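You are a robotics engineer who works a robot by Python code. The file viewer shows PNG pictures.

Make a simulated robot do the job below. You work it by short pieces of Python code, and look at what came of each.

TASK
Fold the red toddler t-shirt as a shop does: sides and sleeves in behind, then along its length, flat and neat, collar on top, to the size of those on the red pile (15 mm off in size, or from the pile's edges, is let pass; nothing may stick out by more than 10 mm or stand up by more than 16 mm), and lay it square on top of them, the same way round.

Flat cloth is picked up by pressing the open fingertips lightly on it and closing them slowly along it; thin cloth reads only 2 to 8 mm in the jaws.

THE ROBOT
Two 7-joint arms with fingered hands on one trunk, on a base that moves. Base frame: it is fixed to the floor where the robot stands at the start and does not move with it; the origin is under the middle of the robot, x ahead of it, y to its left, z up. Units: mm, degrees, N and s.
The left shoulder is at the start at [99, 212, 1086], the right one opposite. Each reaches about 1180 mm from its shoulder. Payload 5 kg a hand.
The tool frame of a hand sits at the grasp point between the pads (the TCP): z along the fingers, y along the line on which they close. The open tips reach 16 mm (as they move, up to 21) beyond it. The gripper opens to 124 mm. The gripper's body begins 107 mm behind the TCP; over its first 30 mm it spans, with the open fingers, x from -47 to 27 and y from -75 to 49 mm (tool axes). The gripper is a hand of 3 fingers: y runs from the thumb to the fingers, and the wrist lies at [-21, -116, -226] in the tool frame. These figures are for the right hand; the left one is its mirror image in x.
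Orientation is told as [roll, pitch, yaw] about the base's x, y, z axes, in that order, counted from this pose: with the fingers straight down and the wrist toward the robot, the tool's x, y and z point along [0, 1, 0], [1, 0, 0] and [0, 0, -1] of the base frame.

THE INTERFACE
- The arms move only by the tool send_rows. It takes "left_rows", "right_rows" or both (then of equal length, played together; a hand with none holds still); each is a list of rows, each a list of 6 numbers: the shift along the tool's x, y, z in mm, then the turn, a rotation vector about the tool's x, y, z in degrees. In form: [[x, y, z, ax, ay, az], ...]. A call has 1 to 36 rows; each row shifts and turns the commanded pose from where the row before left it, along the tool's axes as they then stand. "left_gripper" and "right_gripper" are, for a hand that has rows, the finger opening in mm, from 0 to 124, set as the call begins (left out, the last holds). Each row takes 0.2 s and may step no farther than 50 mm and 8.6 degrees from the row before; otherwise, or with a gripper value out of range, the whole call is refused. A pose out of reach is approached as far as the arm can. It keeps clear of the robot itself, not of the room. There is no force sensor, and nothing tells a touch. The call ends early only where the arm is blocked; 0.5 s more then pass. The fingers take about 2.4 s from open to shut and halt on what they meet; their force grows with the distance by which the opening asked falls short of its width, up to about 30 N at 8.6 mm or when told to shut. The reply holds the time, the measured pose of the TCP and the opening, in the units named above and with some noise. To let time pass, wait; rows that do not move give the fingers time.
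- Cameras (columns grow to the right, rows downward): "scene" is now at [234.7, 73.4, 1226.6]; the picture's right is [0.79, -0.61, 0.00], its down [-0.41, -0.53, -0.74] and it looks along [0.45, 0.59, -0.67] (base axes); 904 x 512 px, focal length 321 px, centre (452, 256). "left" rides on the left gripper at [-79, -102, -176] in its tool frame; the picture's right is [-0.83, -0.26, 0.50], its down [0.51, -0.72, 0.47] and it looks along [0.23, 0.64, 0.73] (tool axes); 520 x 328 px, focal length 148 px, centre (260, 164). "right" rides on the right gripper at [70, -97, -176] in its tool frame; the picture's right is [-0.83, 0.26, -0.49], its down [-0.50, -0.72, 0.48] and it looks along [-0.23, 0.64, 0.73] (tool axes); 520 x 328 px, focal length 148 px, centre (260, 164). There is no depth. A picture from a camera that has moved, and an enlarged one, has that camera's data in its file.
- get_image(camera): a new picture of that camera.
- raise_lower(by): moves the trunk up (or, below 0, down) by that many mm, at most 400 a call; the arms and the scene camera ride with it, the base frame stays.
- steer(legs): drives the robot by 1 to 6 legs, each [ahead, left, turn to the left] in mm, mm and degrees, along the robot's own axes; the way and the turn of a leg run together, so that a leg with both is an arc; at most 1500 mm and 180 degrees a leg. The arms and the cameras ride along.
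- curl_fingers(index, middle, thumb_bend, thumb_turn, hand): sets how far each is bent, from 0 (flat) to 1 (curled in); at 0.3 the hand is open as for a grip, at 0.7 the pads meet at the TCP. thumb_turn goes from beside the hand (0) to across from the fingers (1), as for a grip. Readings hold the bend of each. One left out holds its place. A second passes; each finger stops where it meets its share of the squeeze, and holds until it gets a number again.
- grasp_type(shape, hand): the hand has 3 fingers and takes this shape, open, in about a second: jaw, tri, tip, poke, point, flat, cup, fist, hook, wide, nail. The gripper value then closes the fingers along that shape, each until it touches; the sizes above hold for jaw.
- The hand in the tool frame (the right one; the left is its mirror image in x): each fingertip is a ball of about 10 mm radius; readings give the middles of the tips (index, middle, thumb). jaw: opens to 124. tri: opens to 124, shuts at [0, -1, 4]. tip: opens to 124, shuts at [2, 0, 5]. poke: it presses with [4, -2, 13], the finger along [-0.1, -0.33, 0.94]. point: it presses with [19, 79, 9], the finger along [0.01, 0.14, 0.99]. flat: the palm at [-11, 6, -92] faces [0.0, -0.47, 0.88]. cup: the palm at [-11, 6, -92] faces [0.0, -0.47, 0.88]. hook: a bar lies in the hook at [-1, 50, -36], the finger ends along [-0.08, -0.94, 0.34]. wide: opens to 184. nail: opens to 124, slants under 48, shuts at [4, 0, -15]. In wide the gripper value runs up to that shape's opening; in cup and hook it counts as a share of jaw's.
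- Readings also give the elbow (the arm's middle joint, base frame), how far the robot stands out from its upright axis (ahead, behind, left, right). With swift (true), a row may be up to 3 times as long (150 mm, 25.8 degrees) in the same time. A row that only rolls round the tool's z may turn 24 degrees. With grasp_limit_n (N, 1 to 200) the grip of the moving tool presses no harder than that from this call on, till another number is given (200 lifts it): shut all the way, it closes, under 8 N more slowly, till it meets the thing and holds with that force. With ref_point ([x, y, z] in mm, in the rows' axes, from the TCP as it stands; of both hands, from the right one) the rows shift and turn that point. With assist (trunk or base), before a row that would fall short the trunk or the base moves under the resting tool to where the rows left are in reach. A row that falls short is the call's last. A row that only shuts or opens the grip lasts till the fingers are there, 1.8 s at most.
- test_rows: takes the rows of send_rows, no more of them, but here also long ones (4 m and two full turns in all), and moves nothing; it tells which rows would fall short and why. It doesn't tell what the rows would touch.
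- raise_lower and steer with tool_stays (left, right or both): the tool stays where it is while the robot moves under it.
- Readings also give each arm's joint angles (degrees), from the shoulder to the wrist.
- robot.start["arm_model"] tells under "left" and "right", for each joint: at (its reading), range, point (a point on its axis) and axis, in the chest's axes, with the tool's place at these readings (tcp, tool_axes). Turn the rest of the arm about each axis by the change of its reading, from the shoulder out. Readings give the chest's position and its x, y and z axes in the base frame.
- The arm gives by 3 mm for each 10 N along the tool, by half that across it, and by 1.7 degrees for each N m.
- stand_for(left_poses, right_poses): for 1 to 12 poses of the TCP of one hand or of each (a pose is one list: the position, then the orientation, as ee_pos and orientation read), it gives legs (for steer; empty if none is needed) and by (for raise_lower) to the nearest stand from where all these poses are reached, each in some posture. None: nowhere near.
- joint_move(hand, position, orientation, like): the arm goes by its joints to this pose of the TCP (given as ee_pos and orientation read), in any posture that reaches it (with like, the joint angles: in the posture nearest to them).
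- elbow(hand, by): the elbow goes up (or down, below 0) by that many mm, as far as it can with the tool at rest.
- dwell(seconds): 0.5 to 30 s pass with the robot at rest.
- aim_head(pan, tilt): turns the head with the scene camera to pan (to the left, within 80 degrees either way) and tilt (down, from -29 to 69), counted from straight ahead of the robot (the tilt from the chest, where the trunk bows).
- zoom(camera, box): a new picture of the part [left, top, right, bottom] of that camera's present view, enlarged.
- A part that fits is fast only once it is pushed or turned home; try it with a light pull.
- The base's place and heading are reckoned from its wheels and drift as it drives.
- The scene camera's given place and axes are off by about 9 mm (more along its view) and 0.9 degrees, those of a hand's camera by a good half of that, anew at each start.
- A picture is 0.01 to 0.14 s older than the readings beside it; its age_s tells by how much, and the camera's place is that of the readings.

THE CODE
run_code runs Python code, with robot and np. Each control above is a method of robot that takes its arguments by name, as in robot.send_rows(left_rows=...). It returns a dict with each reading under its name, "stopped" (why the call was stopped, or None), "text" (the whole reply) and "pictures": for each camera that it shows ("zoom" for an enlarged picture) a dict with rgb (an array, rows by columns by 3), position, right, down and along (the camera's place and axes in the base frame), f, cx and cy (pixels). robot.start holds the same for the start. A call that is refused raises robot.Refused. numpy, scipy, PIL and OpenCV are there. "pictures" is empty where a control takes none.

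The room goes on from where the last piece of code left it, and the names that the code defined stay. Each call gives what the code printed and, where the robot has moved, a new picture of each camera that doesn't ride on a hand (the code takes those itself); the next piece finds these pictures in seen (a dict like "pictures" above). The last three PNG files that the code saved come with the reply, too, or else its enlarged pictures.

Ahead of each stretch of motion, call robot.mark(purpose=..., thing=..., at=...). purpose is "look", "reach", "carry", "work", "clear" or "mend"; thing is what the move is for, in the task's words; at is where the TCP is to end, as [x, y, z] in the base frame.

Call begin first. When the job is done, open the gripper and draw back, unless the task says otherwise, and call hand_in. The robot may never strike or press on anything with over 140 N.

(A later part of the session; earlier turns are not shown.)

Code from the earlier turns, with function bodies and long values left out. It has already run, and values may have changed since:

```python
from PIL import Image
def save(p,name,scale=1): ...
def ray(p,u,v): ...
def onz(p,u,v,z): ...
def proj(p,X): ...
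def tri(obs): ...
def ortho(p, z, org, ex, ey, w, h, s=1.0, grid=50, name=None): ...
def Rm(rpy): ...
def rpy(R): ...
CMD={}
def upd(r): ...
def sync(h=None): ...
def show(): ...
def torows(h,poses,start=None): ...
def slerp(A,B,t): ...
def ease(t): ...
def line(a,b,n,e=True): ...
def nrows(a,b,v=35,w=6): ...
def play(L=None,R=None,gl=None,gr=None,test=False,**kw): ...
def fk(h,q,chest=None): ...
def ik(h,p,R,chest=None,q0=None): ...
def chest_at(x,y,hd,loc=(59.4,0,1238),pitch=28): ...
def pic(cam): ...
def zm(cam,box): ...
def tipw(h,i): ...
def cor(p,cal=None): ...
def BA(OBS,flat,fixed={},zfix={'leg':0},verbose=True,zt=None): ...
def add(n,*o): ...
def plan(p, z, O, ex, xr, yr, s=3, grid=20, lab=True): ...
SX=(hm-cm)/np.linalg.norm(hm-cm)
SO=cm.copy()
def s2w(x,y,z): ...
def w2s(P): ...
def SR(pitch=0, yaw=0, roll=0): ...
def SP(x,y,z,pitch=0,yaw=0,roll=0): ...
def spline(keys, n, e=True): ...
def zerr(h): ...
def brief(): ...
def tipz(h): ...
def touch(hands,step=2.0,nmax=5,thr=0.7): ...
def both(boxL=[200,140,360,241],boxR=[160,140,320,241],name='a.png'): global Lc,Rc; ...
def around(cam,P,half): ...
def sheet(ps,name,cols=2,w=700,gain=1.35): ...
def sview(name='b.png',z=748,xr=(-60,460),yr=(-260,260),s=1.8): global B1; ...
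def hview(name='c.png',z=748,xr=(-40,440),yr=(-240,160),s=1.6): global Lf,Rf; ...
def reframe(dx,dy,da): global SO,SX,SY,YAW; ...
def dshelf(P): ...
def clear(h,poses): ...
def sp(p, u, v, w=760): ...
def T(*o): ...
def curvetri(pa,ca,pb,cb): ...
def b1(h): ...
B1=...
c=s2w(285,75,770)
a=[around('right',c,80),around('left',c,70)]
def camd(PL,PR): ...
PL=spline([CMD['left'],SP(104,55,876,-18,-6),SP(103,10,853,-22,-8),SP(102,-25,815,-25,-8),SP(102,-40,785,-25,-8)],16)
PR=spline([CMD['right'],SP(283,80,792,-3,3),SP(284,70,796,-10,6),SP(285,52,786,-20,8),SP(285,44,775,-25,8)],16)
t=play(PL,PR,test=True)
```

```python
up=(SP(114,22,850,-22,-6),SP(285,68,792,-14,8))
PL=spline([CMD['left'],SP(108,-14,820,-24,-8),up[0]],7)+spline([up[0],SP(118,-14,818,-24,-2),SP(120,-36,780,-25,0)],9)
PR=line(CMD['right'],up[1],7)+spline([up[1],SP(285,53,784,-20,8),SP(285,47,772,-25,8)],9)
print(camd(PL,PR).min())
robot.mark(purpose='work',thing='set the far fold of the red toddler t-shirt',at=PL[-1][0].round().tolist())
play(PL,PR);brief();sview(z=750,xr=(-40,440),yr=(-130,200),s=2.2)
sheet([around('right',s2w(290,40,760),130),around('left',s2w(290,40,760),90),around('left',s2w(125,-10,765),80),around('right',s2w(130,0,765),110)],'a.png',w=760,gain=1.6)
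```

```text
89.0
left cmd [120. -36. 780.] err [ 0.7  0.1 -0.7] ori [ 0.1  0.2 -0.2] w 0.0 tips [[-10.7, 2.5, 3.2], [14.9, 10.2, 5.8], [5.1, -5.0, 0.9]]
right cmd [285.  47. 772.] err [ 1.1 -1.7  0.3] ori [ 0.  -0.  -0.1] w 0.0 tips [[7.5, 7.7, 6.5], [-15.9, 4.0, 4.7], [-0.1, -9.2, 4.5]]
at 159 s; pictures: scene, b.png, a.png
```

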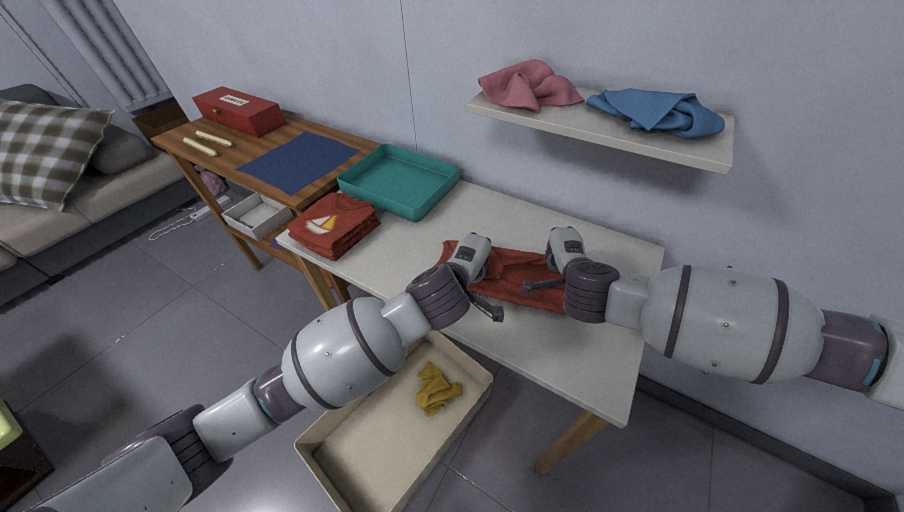

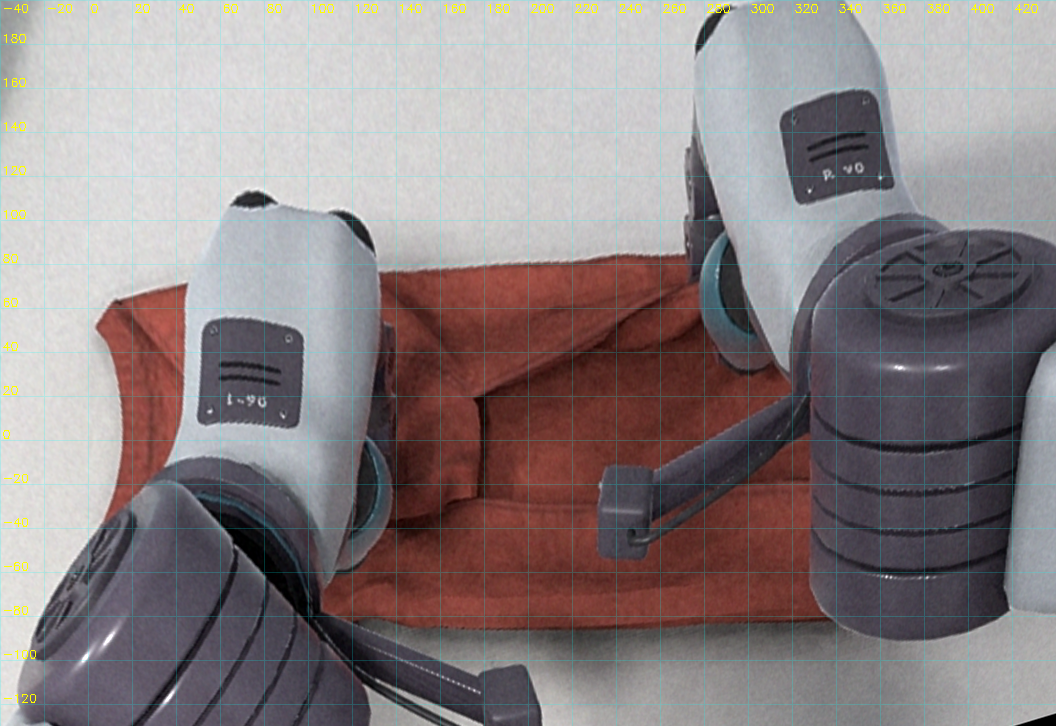

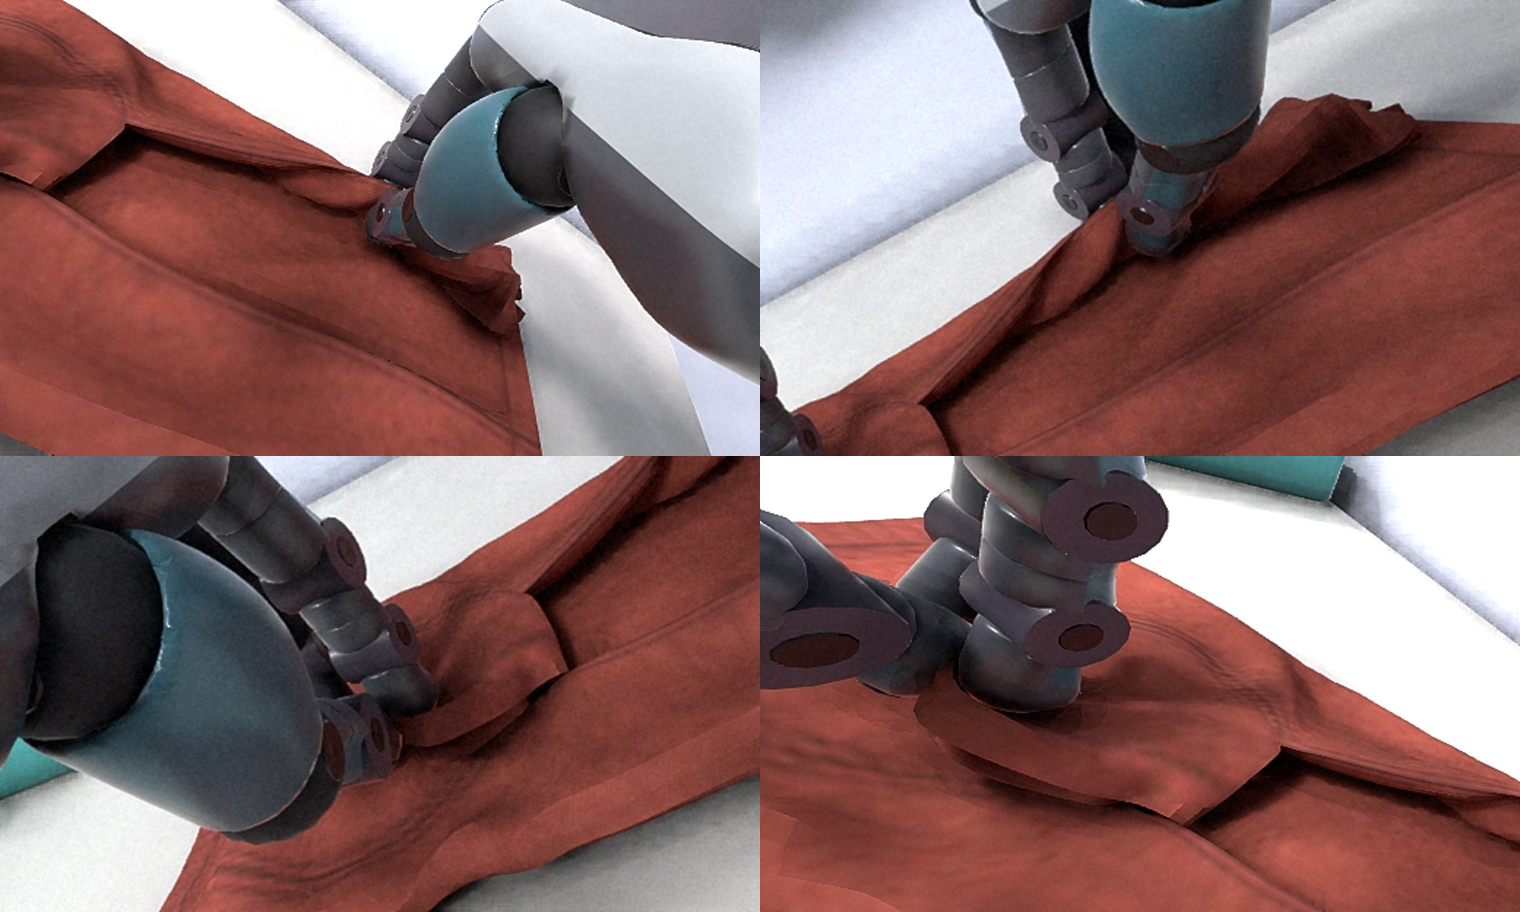

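```python
upL=SP(100,42,846,-22,-6)
PL=spline([CMD['left'],SP(111,-5,820,-24,-3),upL],7)+spline([upL,SP(104,0,815,-24,-5),SP(108,-21,779,-25,-5)],9)
PR=[CMD['right']]*16
print(camd(PL,PR).min())
robot.mark(purpose='work',thing='set the far fold of the red toddler t-shirt',at=PL[-1][0].round().tolist())
play(L=PL);brief();sview(z=750,xr=(-40,440),yr=(-130,200),s=2.2)
Rf=pic('right');Image.fromarray(plan(around('right',s2w(90,40,755),130),750,SO,SX,(-20,260),(-60,120),3)).save('a.png')
```

```text
87.0
left cmd [108. -21. 779.] err [0.8 0.9 0. ] ori [ 0.2 -0.1 -0.1] w 0.0 tips [[-10.7, 2.5, 3.2], [14.9, 10.2, 5.8], [5.1, -5.0, 0.9]]
right cmd [285.  47. 772.] err [ 1.  -1.   0.5] ori [ 0.  -0.  -0.1] w 0.0 tips [[7.5, 7.7, 6.5], [-15.9, 4.0, 4.7], [-0.1, -9.2, 4.5]]
at 162 s; pictures: scene, b.png, a.png
```

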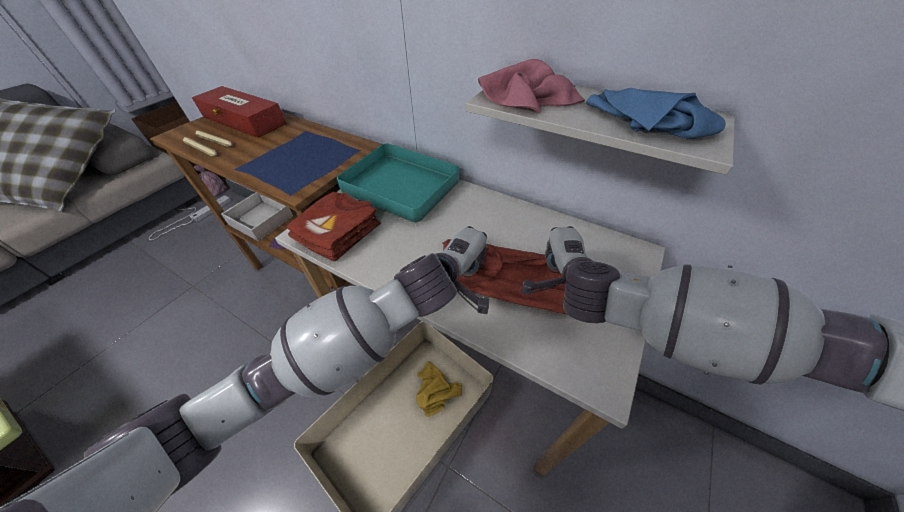

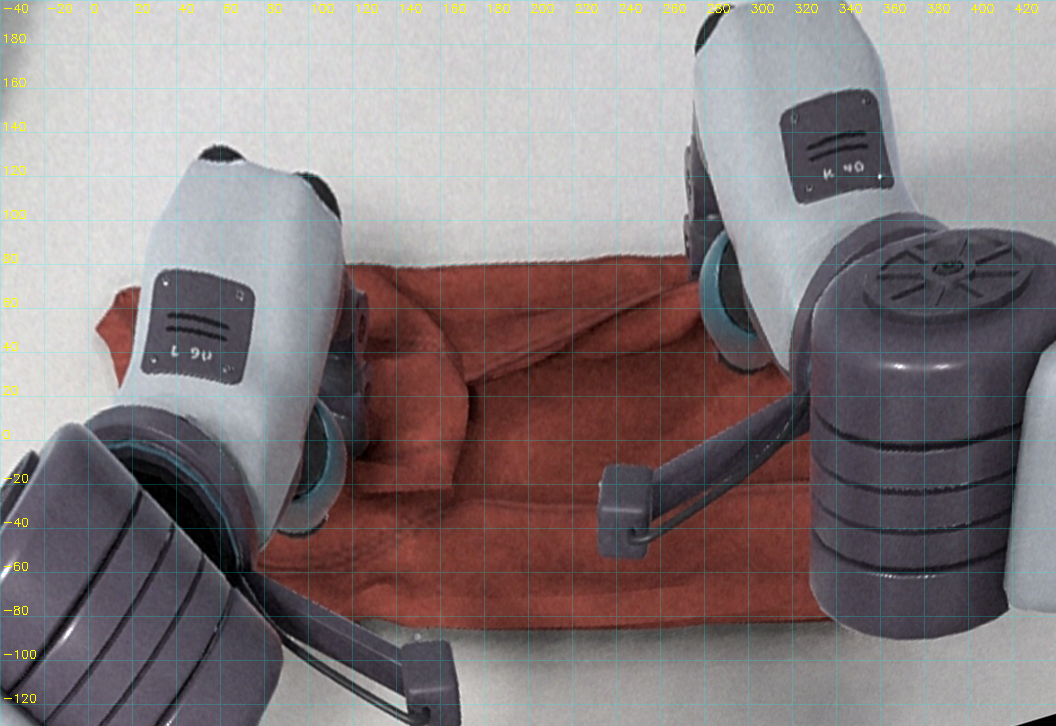

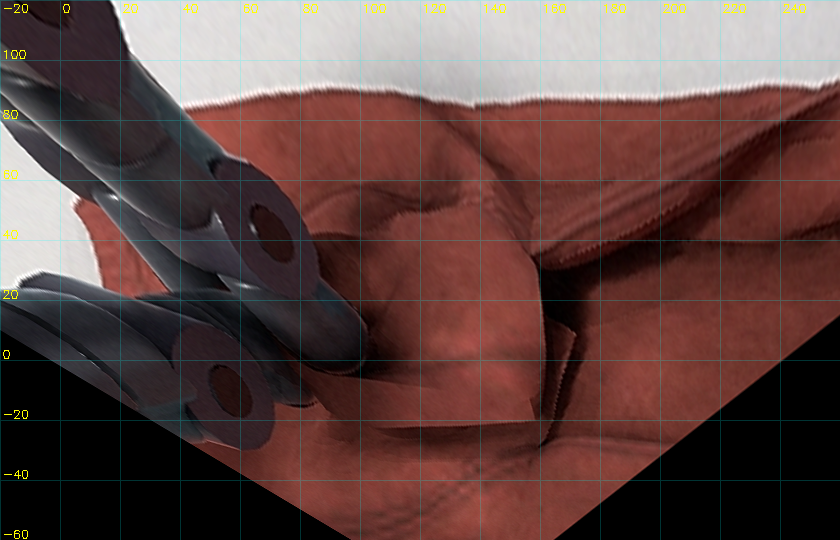

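```python
robot.mark(purpose='clear',thing='far sleeve of the red toddler t-shirt',at=s2w(60,-30,850).round().tolist())
PL=[CMD['left'],SP(108,-23,779,-24,-5)]+spline([SP(108,-23,779,-24,-5),SP(106,-28,805,-15,-10),SP(75,-35,835,-5,-30),SP(50,-35,840,0,-40)],10)
play(L=PL,gl=22);brief();sview(z=750,xr=(-40,440),yr=(-130,200),s=2.2)
c=s2w(350,55,762)
sheet([around('right',c,65),around('left',c,45),around('left',s2w(110,-10,765),90),around('right',s2w(110,0,765),90)],'a.png',w=760,gain=1.7)
```

```text
left cmd [ 50. -35. 840.] err [ 0.9  0.5 -0.2] ori [ 0.1 -0.3 -0.1] w 23.4 tips [[-7.6, 20.5, 4.5], [15.2, 20.5, 4.6], [-0.2, -22.1, 2.5]]
right cmd [285.  47. 772.] err [ 0.8 -1.2  0.4] ori [ 0.  -0.  -0.1] w 0.0 tips [[7.5, 7.7, 6.5], [-15.9, 4.0, 4.7], [-0.1, -9.2, 4.5]]
at 166 s; pictures: scene, b.png, a.png
```

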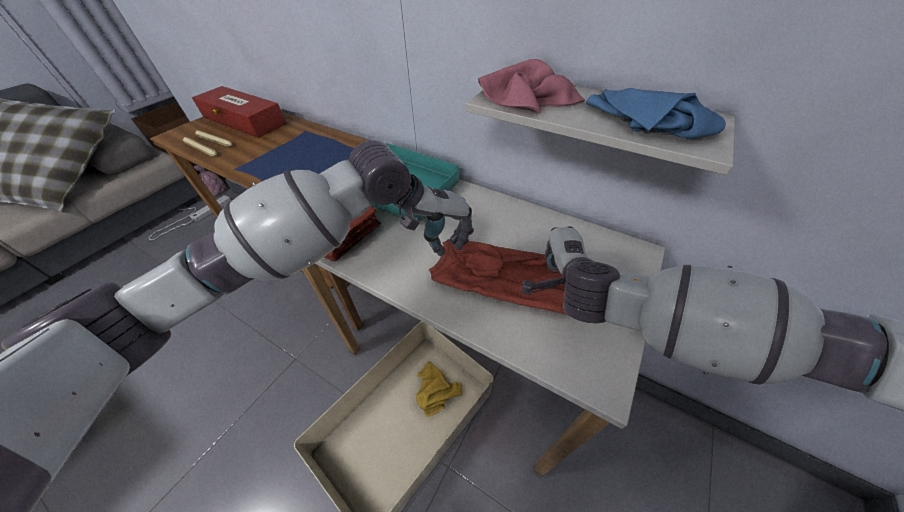

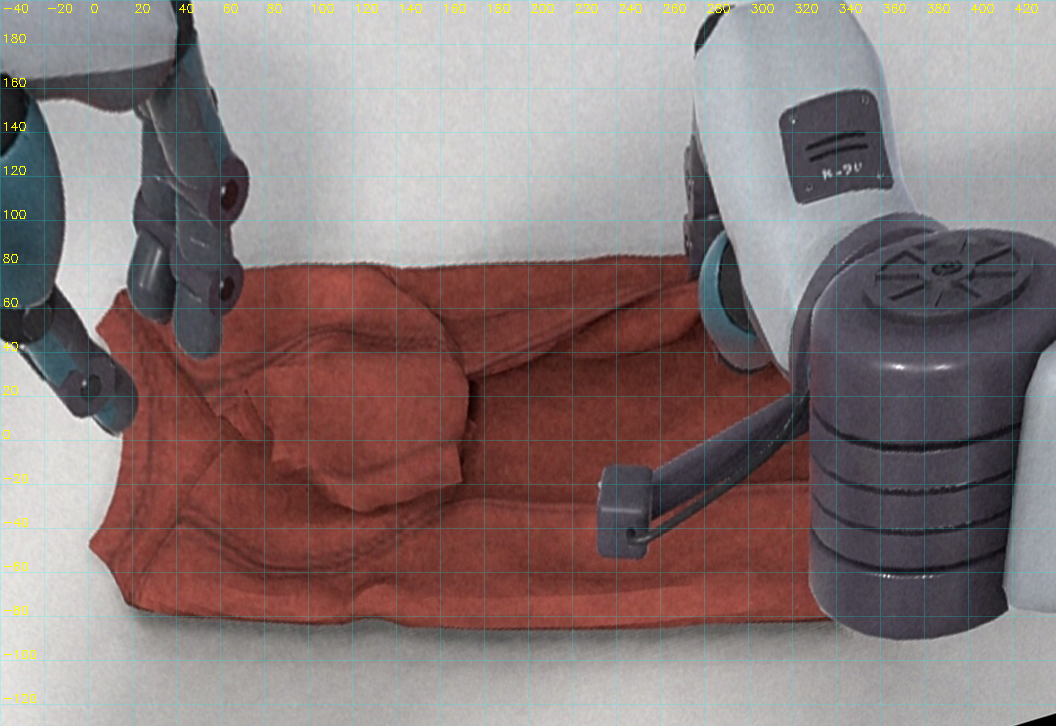

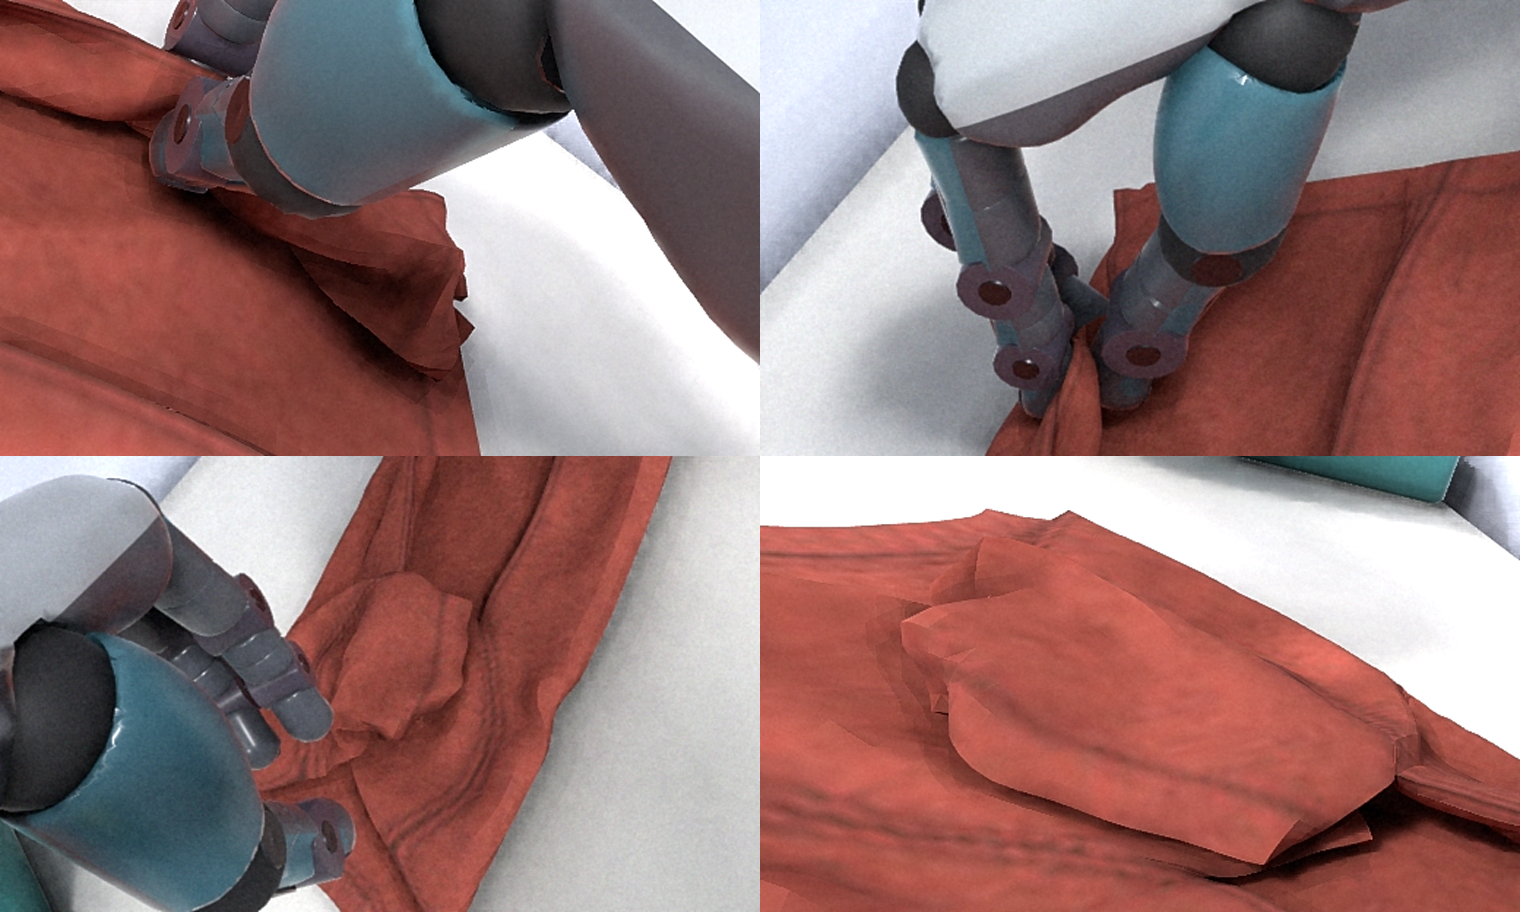

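```python
V3,V2=around('left',s2w(110,-10,765),90),around('right',s2w(110,0,765),90)
def sc(x,y,z=750): return (cor(B1),*proj(cor(B1),s2w(x,y,z)))
print('low',T(sp(V2,507,407),sp(V3,472,144),sc(170,-18)))
print('tipcrease',T(sp(V2,143,167),sp(V3,392,283),sc(84,-10)))
print('hump',T(sp(V2,222,82),sp(V3,340,272),sc(72,24)))
print('pit',T(sp(V2,636,322),sp(V3,410,116),sc(172,26)))
c=s2w(110,5,768)
sheet([around('left',c,50),around('right',c,75),around('scene',c,45)],'a.png',w=760,gain=1.8)
```

```text
low (array([170. , -27.8, 761. ]), array([2. , 2.9, 1.2]))
tipcrease (array([ 87.9, -28.6, 771.9]), array([2.1, 2.9, 1.1]))
hump (array([ 81.1, -11.5, 788. ]), array([1.7, 3.5, 1.8]))
pit (array([173.1,   3.4, 774.8]), array([2.7, 3.6, 1.1]))
at 166 s; pictures: a.png
```

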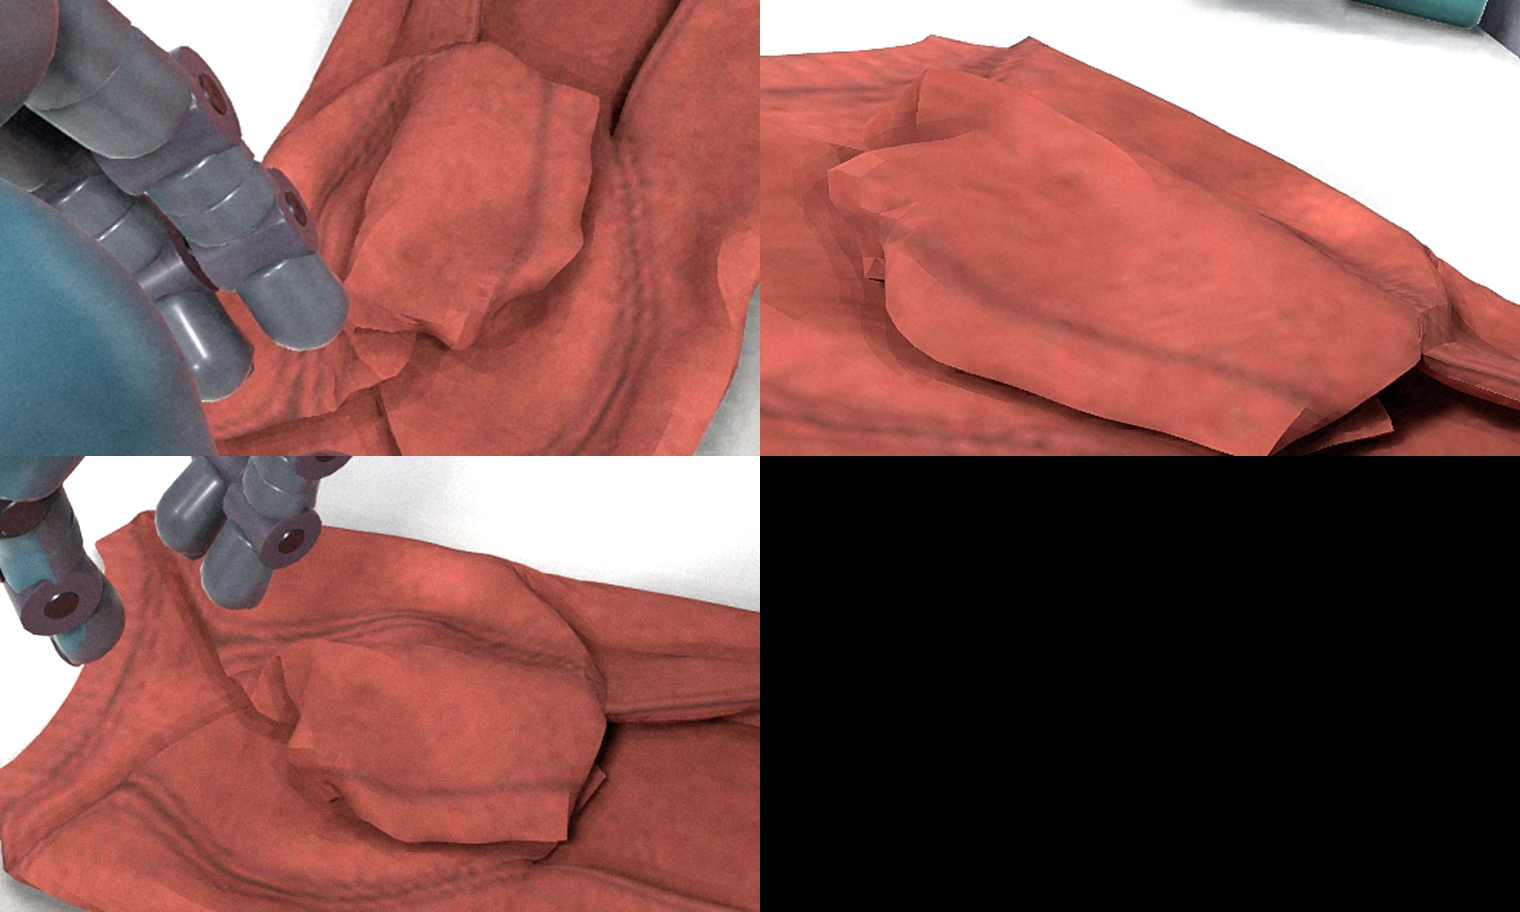

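```python
def spread(px,py,yaw,w,hth,zf):
    # left hand: fingertips at (px,py), told TCP height zf when level; thumb hth mm higher, opening w
    d=w+20.5;pit=np.degrees(np.arcsin(hth/d));R=SR(pit,yaw)
    return (s2w(px,py,zf-5)-R@np.array([3.5,d/2,5]),R)
G0=spread(76,56,13,18,9,756.5)
print(w2s(G0[0]),rpy(G0[1]))
PL=spline([CMD['left'],(G0[0]+[0,0,45],slerp(CMD['left'][1],G0[1],0.85)),(G0[0]+[0,0,20],G0[1]),(G0[0]+[0,0,4],G0[1])],13)
print(clear('left',PL),camd(PL,[CMD['right']]*13).min())
t=play(L=PL,test=True)
if 'fall short' not in t['text']:
    robot.mark(purpose='mend',thing='bunched far sleeve of the red toddler t-shirt',at=G0[0].round().tolist())
    play(L=PL,gl=18);b1('left');print(touch(['left'],2,3,0.9));b1('left')
    c=s2w(100,15,768)
    sheet([around('left',c,80),around('right',c,90)],'a.png',w=760,gain=1.8)
```

```text
[ 83.4  39.7 760.9] [ 0.  13.5 47.9]
(89, 78) 156.0
every row is in reach
left fingertips at the last pose, as now bent (base frame): [[733.0, 656.0, 755.0], [716.0, 671.0, 755.0], [700.0, 630.0, 767.0]]
left cmd [ 83.4  39.7 764.9] err [0.7 0.8 0.1] w 16.5 tips [[-8.2, 18.8, 4.9], [15.6, 18.3, 4.5], [0.2, -19.6, 4.0]]
left z 762.9 give 0.2 [[-8.6, 18.2, 5.2], [15.6, 18.3, 4.5], [0.2, -19.6, 4.0]]
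left z 760.9 give 1.6 [[-8.6, 18.2, 5.2], [15.1, 17.5, 3.9], [0.2, -19.6, 4.0]]
{'left': True}
left cmd [ 83.4  39.7 760.9] err [0.6 1.3 1.6] w 17.3 tips [[-8.6, 18.2, 5.2], [15.1, 17.5, 3.9], [0.2, -19.6, 4.0]]
at 170 s; pictures: scene, a.png
```

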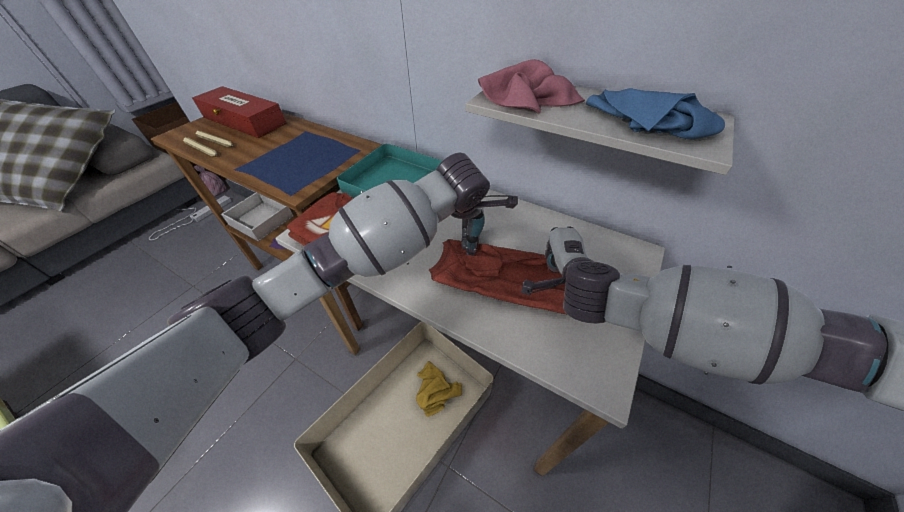

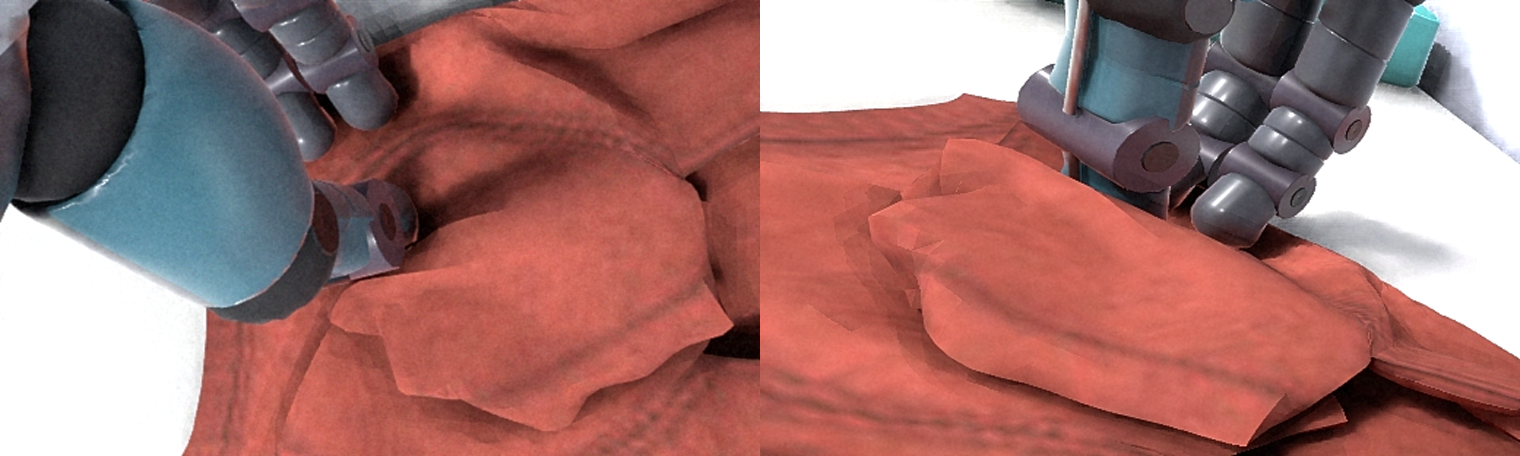

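```python
robot.mark(purpose='mend',thing='bunched far sleeve of the red toddler t-shirt',at=spread(76,56,13,96,11,756.5)[0].round().tolist())
w0=18
for w in (44,70,96):
    P=[spread(76,56,13,w0+(w-w0)*s,9+2*(w0+(w-w0)*s-18)/78,756.5) for s in (0.5,1.0)]
    play(L=P,gl=w);b1('left');w0=w
    if w==70: a=[around('left',c,90),around('right',c,100)]
sheet(a+[around('left',c,100),around('right',c,100)],'a.png',w=760,gain=1.8)
```

```text
left cmd [ 86.4  26.4 761.3] err [0.6 1.1 2.2] w 48.8 tips [[-8.3, 37.0, 4.6], [15.1, 37.2, 4.1], [0.1, -32.2, 4.3]]
left cmd [ 89.4  13.5 761.6] err [0.5 1.  1.6] w 69.7 tips [[-8.4, 46.3, 5.8], [15.3, 46.3, 4.0], [-0.2, -47.3, 2.6]]
left cmd [ 92.3   0.7 762. ] err [0.6 1.3 1.4] w 97.3 tips [[-9.4, 63.6, 3.8], [16.5, 61.8, 3.8], [-0.3, -59.5, 2.7]]
at 173 s; pictures: scene, a.png
```

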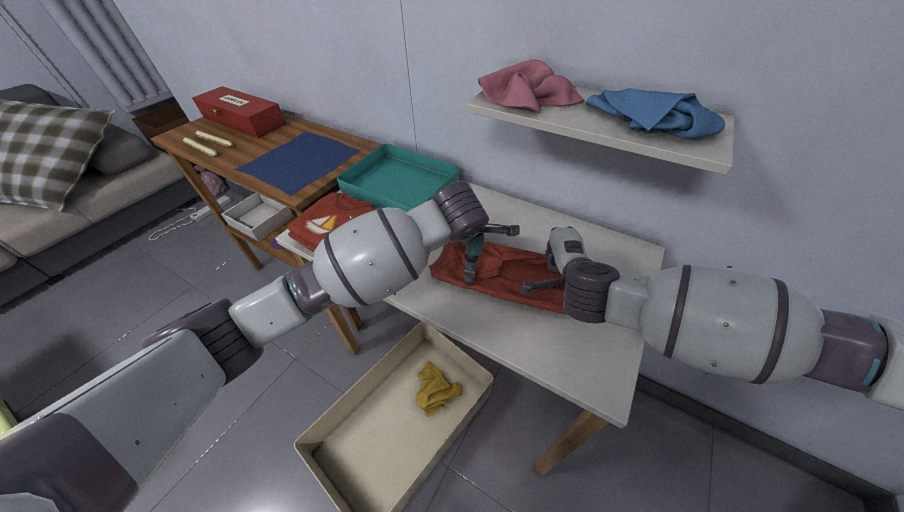

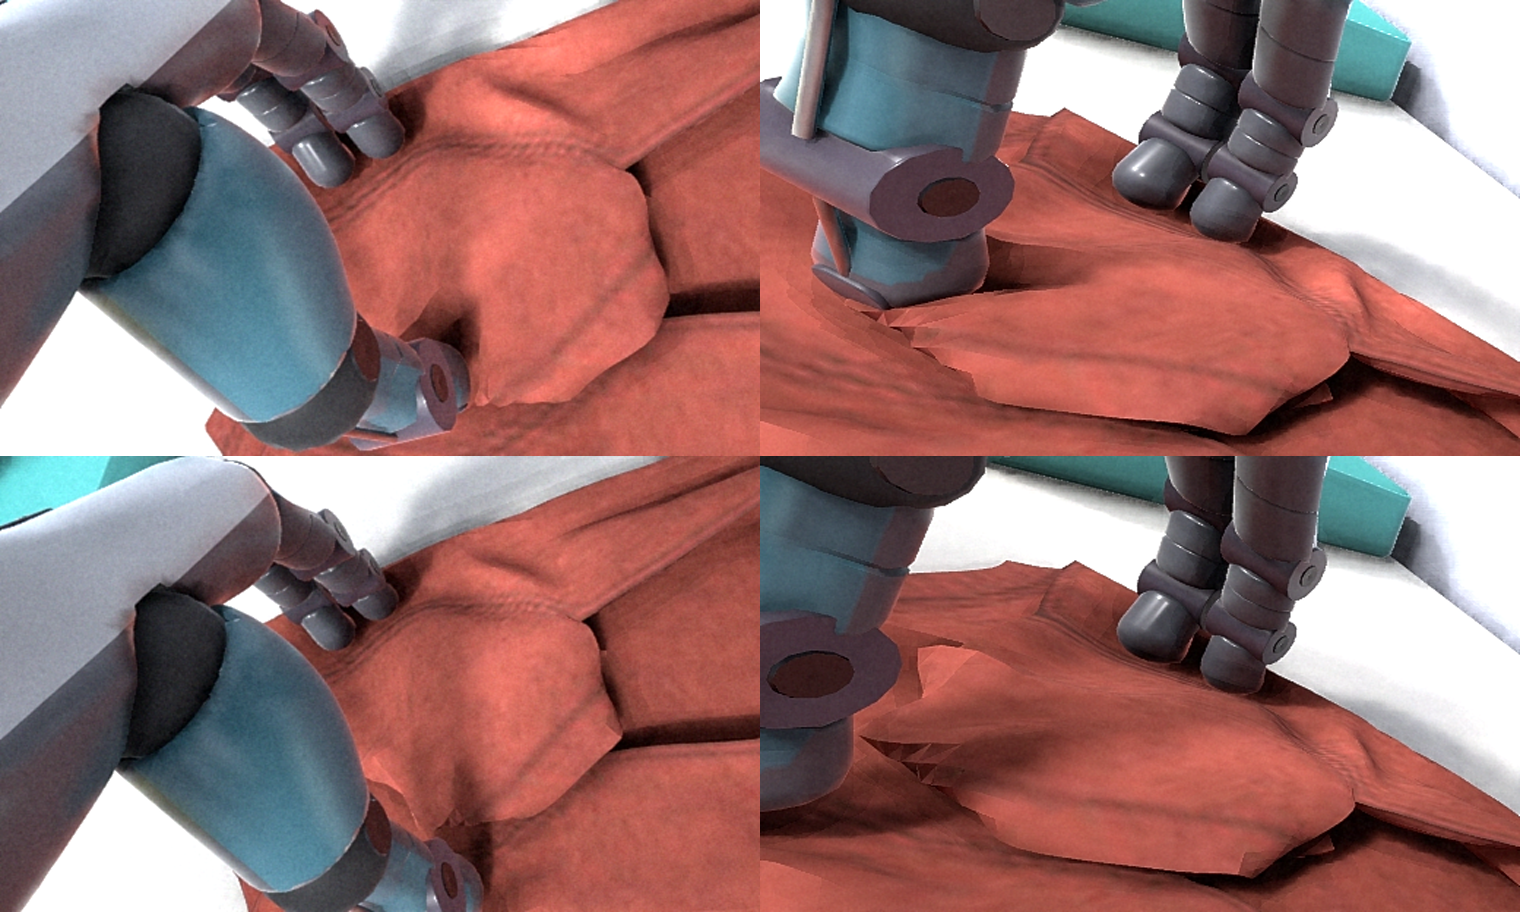

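```python
robot.mark(purpose='work',thing='smooth the far edge of the red toddler t-shirt',at=s2w(345,24,770).round().tolist())
PR=[CMD['right']]+spline([CMD['right'],SP(287,34,773,-10,4),SP(294,24,770,2,0),SP(315,24,770,4,0),SP(345,25,770,4,0)],11,False)
print(camd([CMD['left']]*12,PR).min())
play(R=PR,gr=14);b1('right')
c=s2w(345,45,760)
sheet([around('right',c,100),around('left',c,70),around('scene',c,60)],'a.png',w=760,gain=1.7)
```

```text
35.0
right cmd [345.  25. 770.] err [ 1.6 -1.   0.2] w 14.8 tips [[9.0, 16.8, 5.0], [-15.8, 17.3, 5.6], [-0.2, -18.3, 2.6]]
at 176 s; pictures: scene, a.png
```

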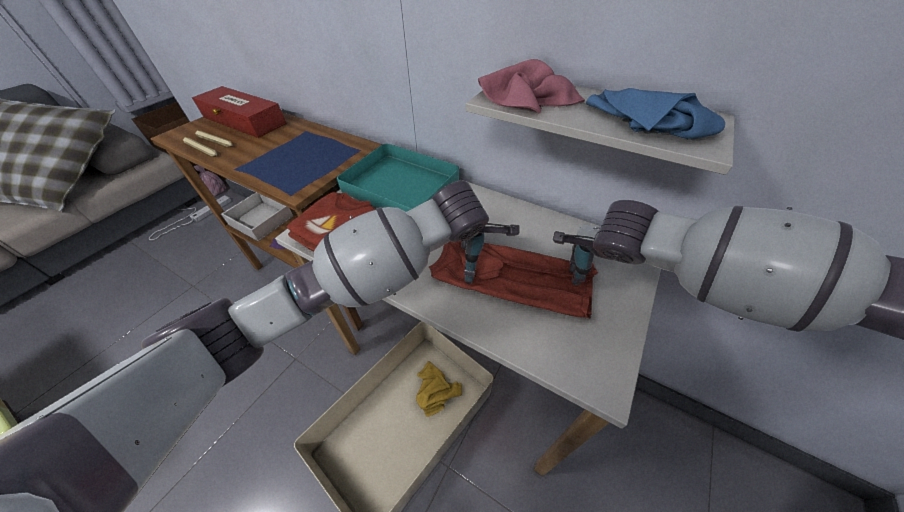

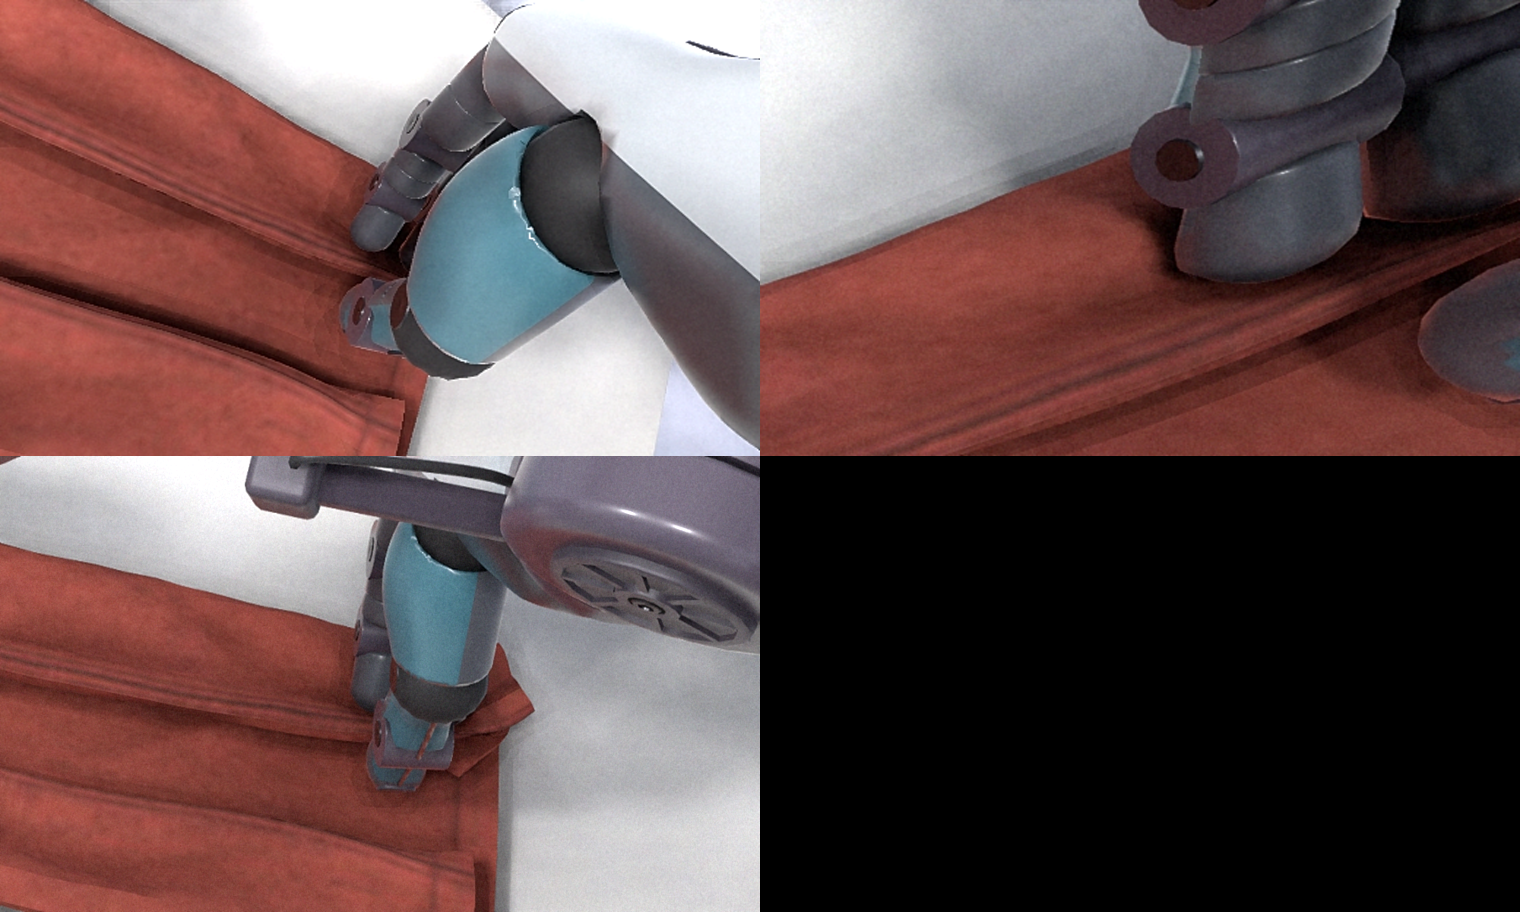

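```python
robot.mark(purpose='work',thing='smooth the far edge of the red toddler t-shirt',at=s2w(425,20,772).round().tolist())
play(R=spline([CMD['right'],SP(375,23,770,4,0),SP(400,20,770,4,0),SP(425,18,772,4,0)],9,False));b1('right')
robot.mark(purpose='clear',thing='red toddler t-shirt',at=s2w(10,0,840).round().tolist())
PL=spline([CMD['left'],(CMD['left'][0]+[0,0,35],CMD['left'][1]),SP(50,0,830,0,-20),SP(0,0,840,0,-50)],14)
t=play(L=PL,test=True)
if 'fall short' not in t['text']:
    play(L=PL[:3]);play(L=PL[3:],gl=50);b1('left')
    sview(z=750,xr=(-40,440),yr=(-130,130),s=2.4)
    c=s2w(110,-5,765);c2=s2w(370,40,757)
    V1,V2,V3=around('scene',c,45),around('right',c,60),around('left',c,70)
    sheet([V1,V2,V3,around('right',c2,70)],'a.png',w=760,gain=1.7)
```

```text
right cmd [425.  18. 772.] err [ 1.5 -0.9  0.6] w 14.8 tips [[9.0, 16.8, 5.0], [-15.8, 17.3, 5.6], [-0.2, -18.3, 2.6]]
every row is in reach
left fingertips at the last pose, as now bent (base frame): [[687.0, 670.0, 835.0], [694.0, 692.0, 835.0], [577.0, 708.0, 837.0]]
left cmd [ -0.  -0. 840.] err [0.3 1.2 0. ] w 48.8 tips [[-8.0, 34.3, 5.8], [16.5, 35.0, 5.5], [-0.1, -36.2, 3.9]]
at 182 s; pictures: scene, b.png, a.png
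```

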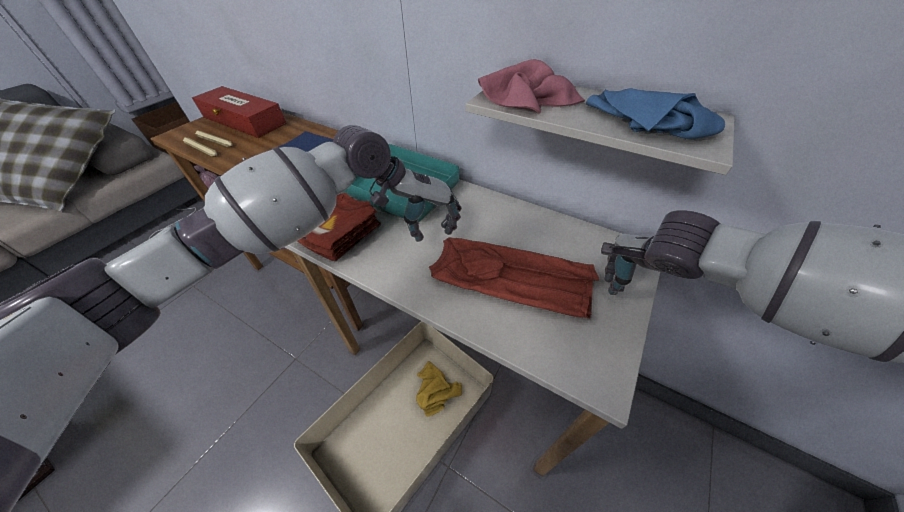

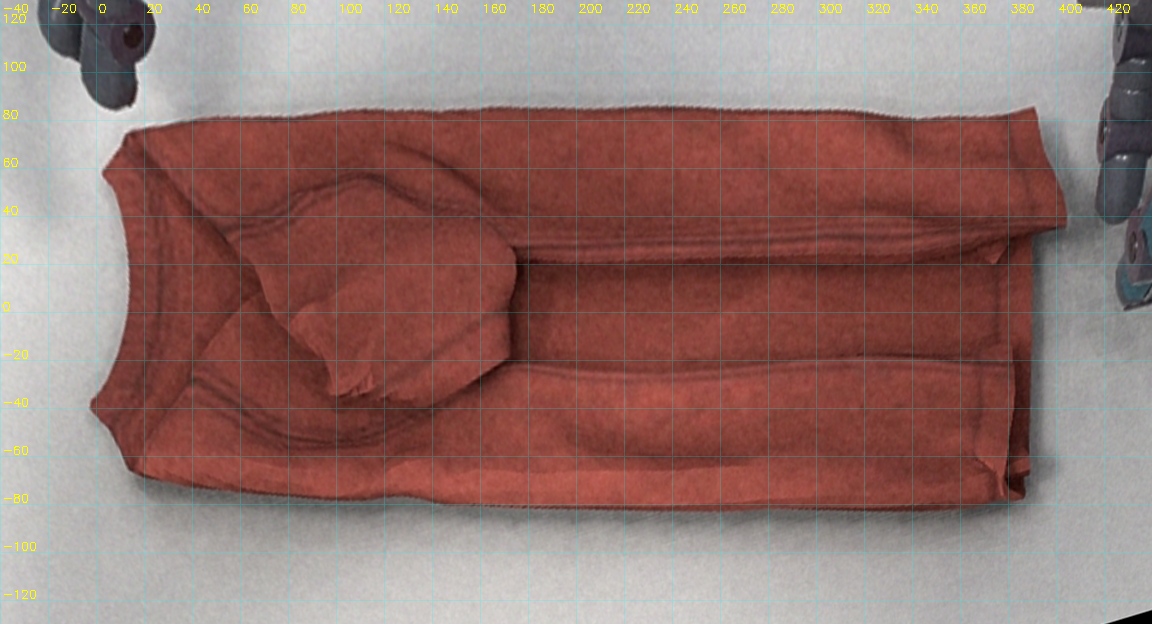

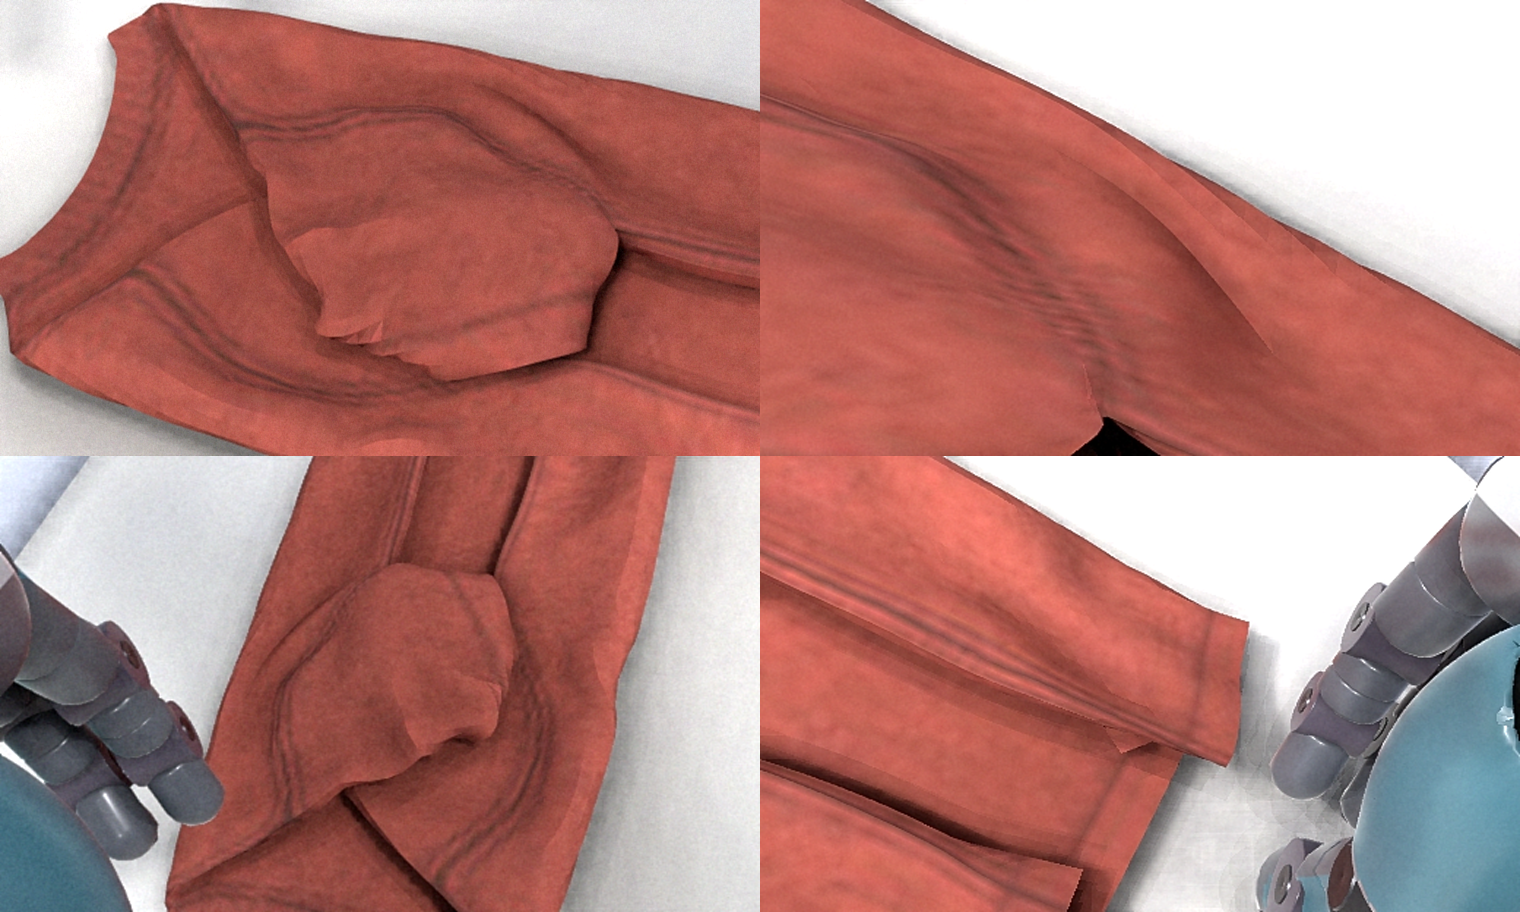

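```python
print('tipcrease',T(sp(V1,318,332),sp(V3,493,277)))
print('hump',T(sp(V1,288,245),sp(V3,420,301)))
print('pit',T(sp(V1,620,245),sp(V3,397,107)))
print('low',T(sp(V1,586,349),sp(V3,495,119)))
print('colN',T(sp(V1,18,357),sp(V3,565,480)))
print('cross',T(sp(V1,252,200),sp(V3,345,337)))
print('seamN',T(sp(V1,140,275),sp(V3,440,418)))
print('seamF',T(sp(V1,240,130),sp(V3,283,362)))
print('shF',T(sp(V1,160,5),sp(V3,168,435)))
Lz=around('left',s2w(110,0,765),75)
Image.fromarray(np.hstack([plan(p,765,SO,SX,(-10,210),(-100,100),3.4) for p in (V1,Lz)])).save('b.png')
print(w2s(cor(Lz)['position']))
```

```text
tipcrease (array([ 98.5, -43.9, 759.3]), array([2.4, 2.4]))
hump (array([ 83.4, -23.4, 766.7]), array([2.9, 2.9]))
pit (array([175.9,  10.7, 759.9]), array([1.8, 1.8]))
low (array([172.5, -27.4, 756. ]), array([4., 4.]))
colN (array([ 26. , -84.2, 775.7]), array([1.6, 1.6]))
cross (array([ 67.3,   2. , 756.3]), array([0.4, 0.4]))
seamN (array([ 43.5, -38.7, 759.6]), array([1.8, 1.8]))
seamF (array([ 55. ,  27. , 753.7]), array([1.4, 1.4]))
shF (array([ 16. ,  67. , 754.5]), array([2.4, 2.4]))
[ -23.3 -128.2 1014.1]
at 182 s; pictures: b.png
```

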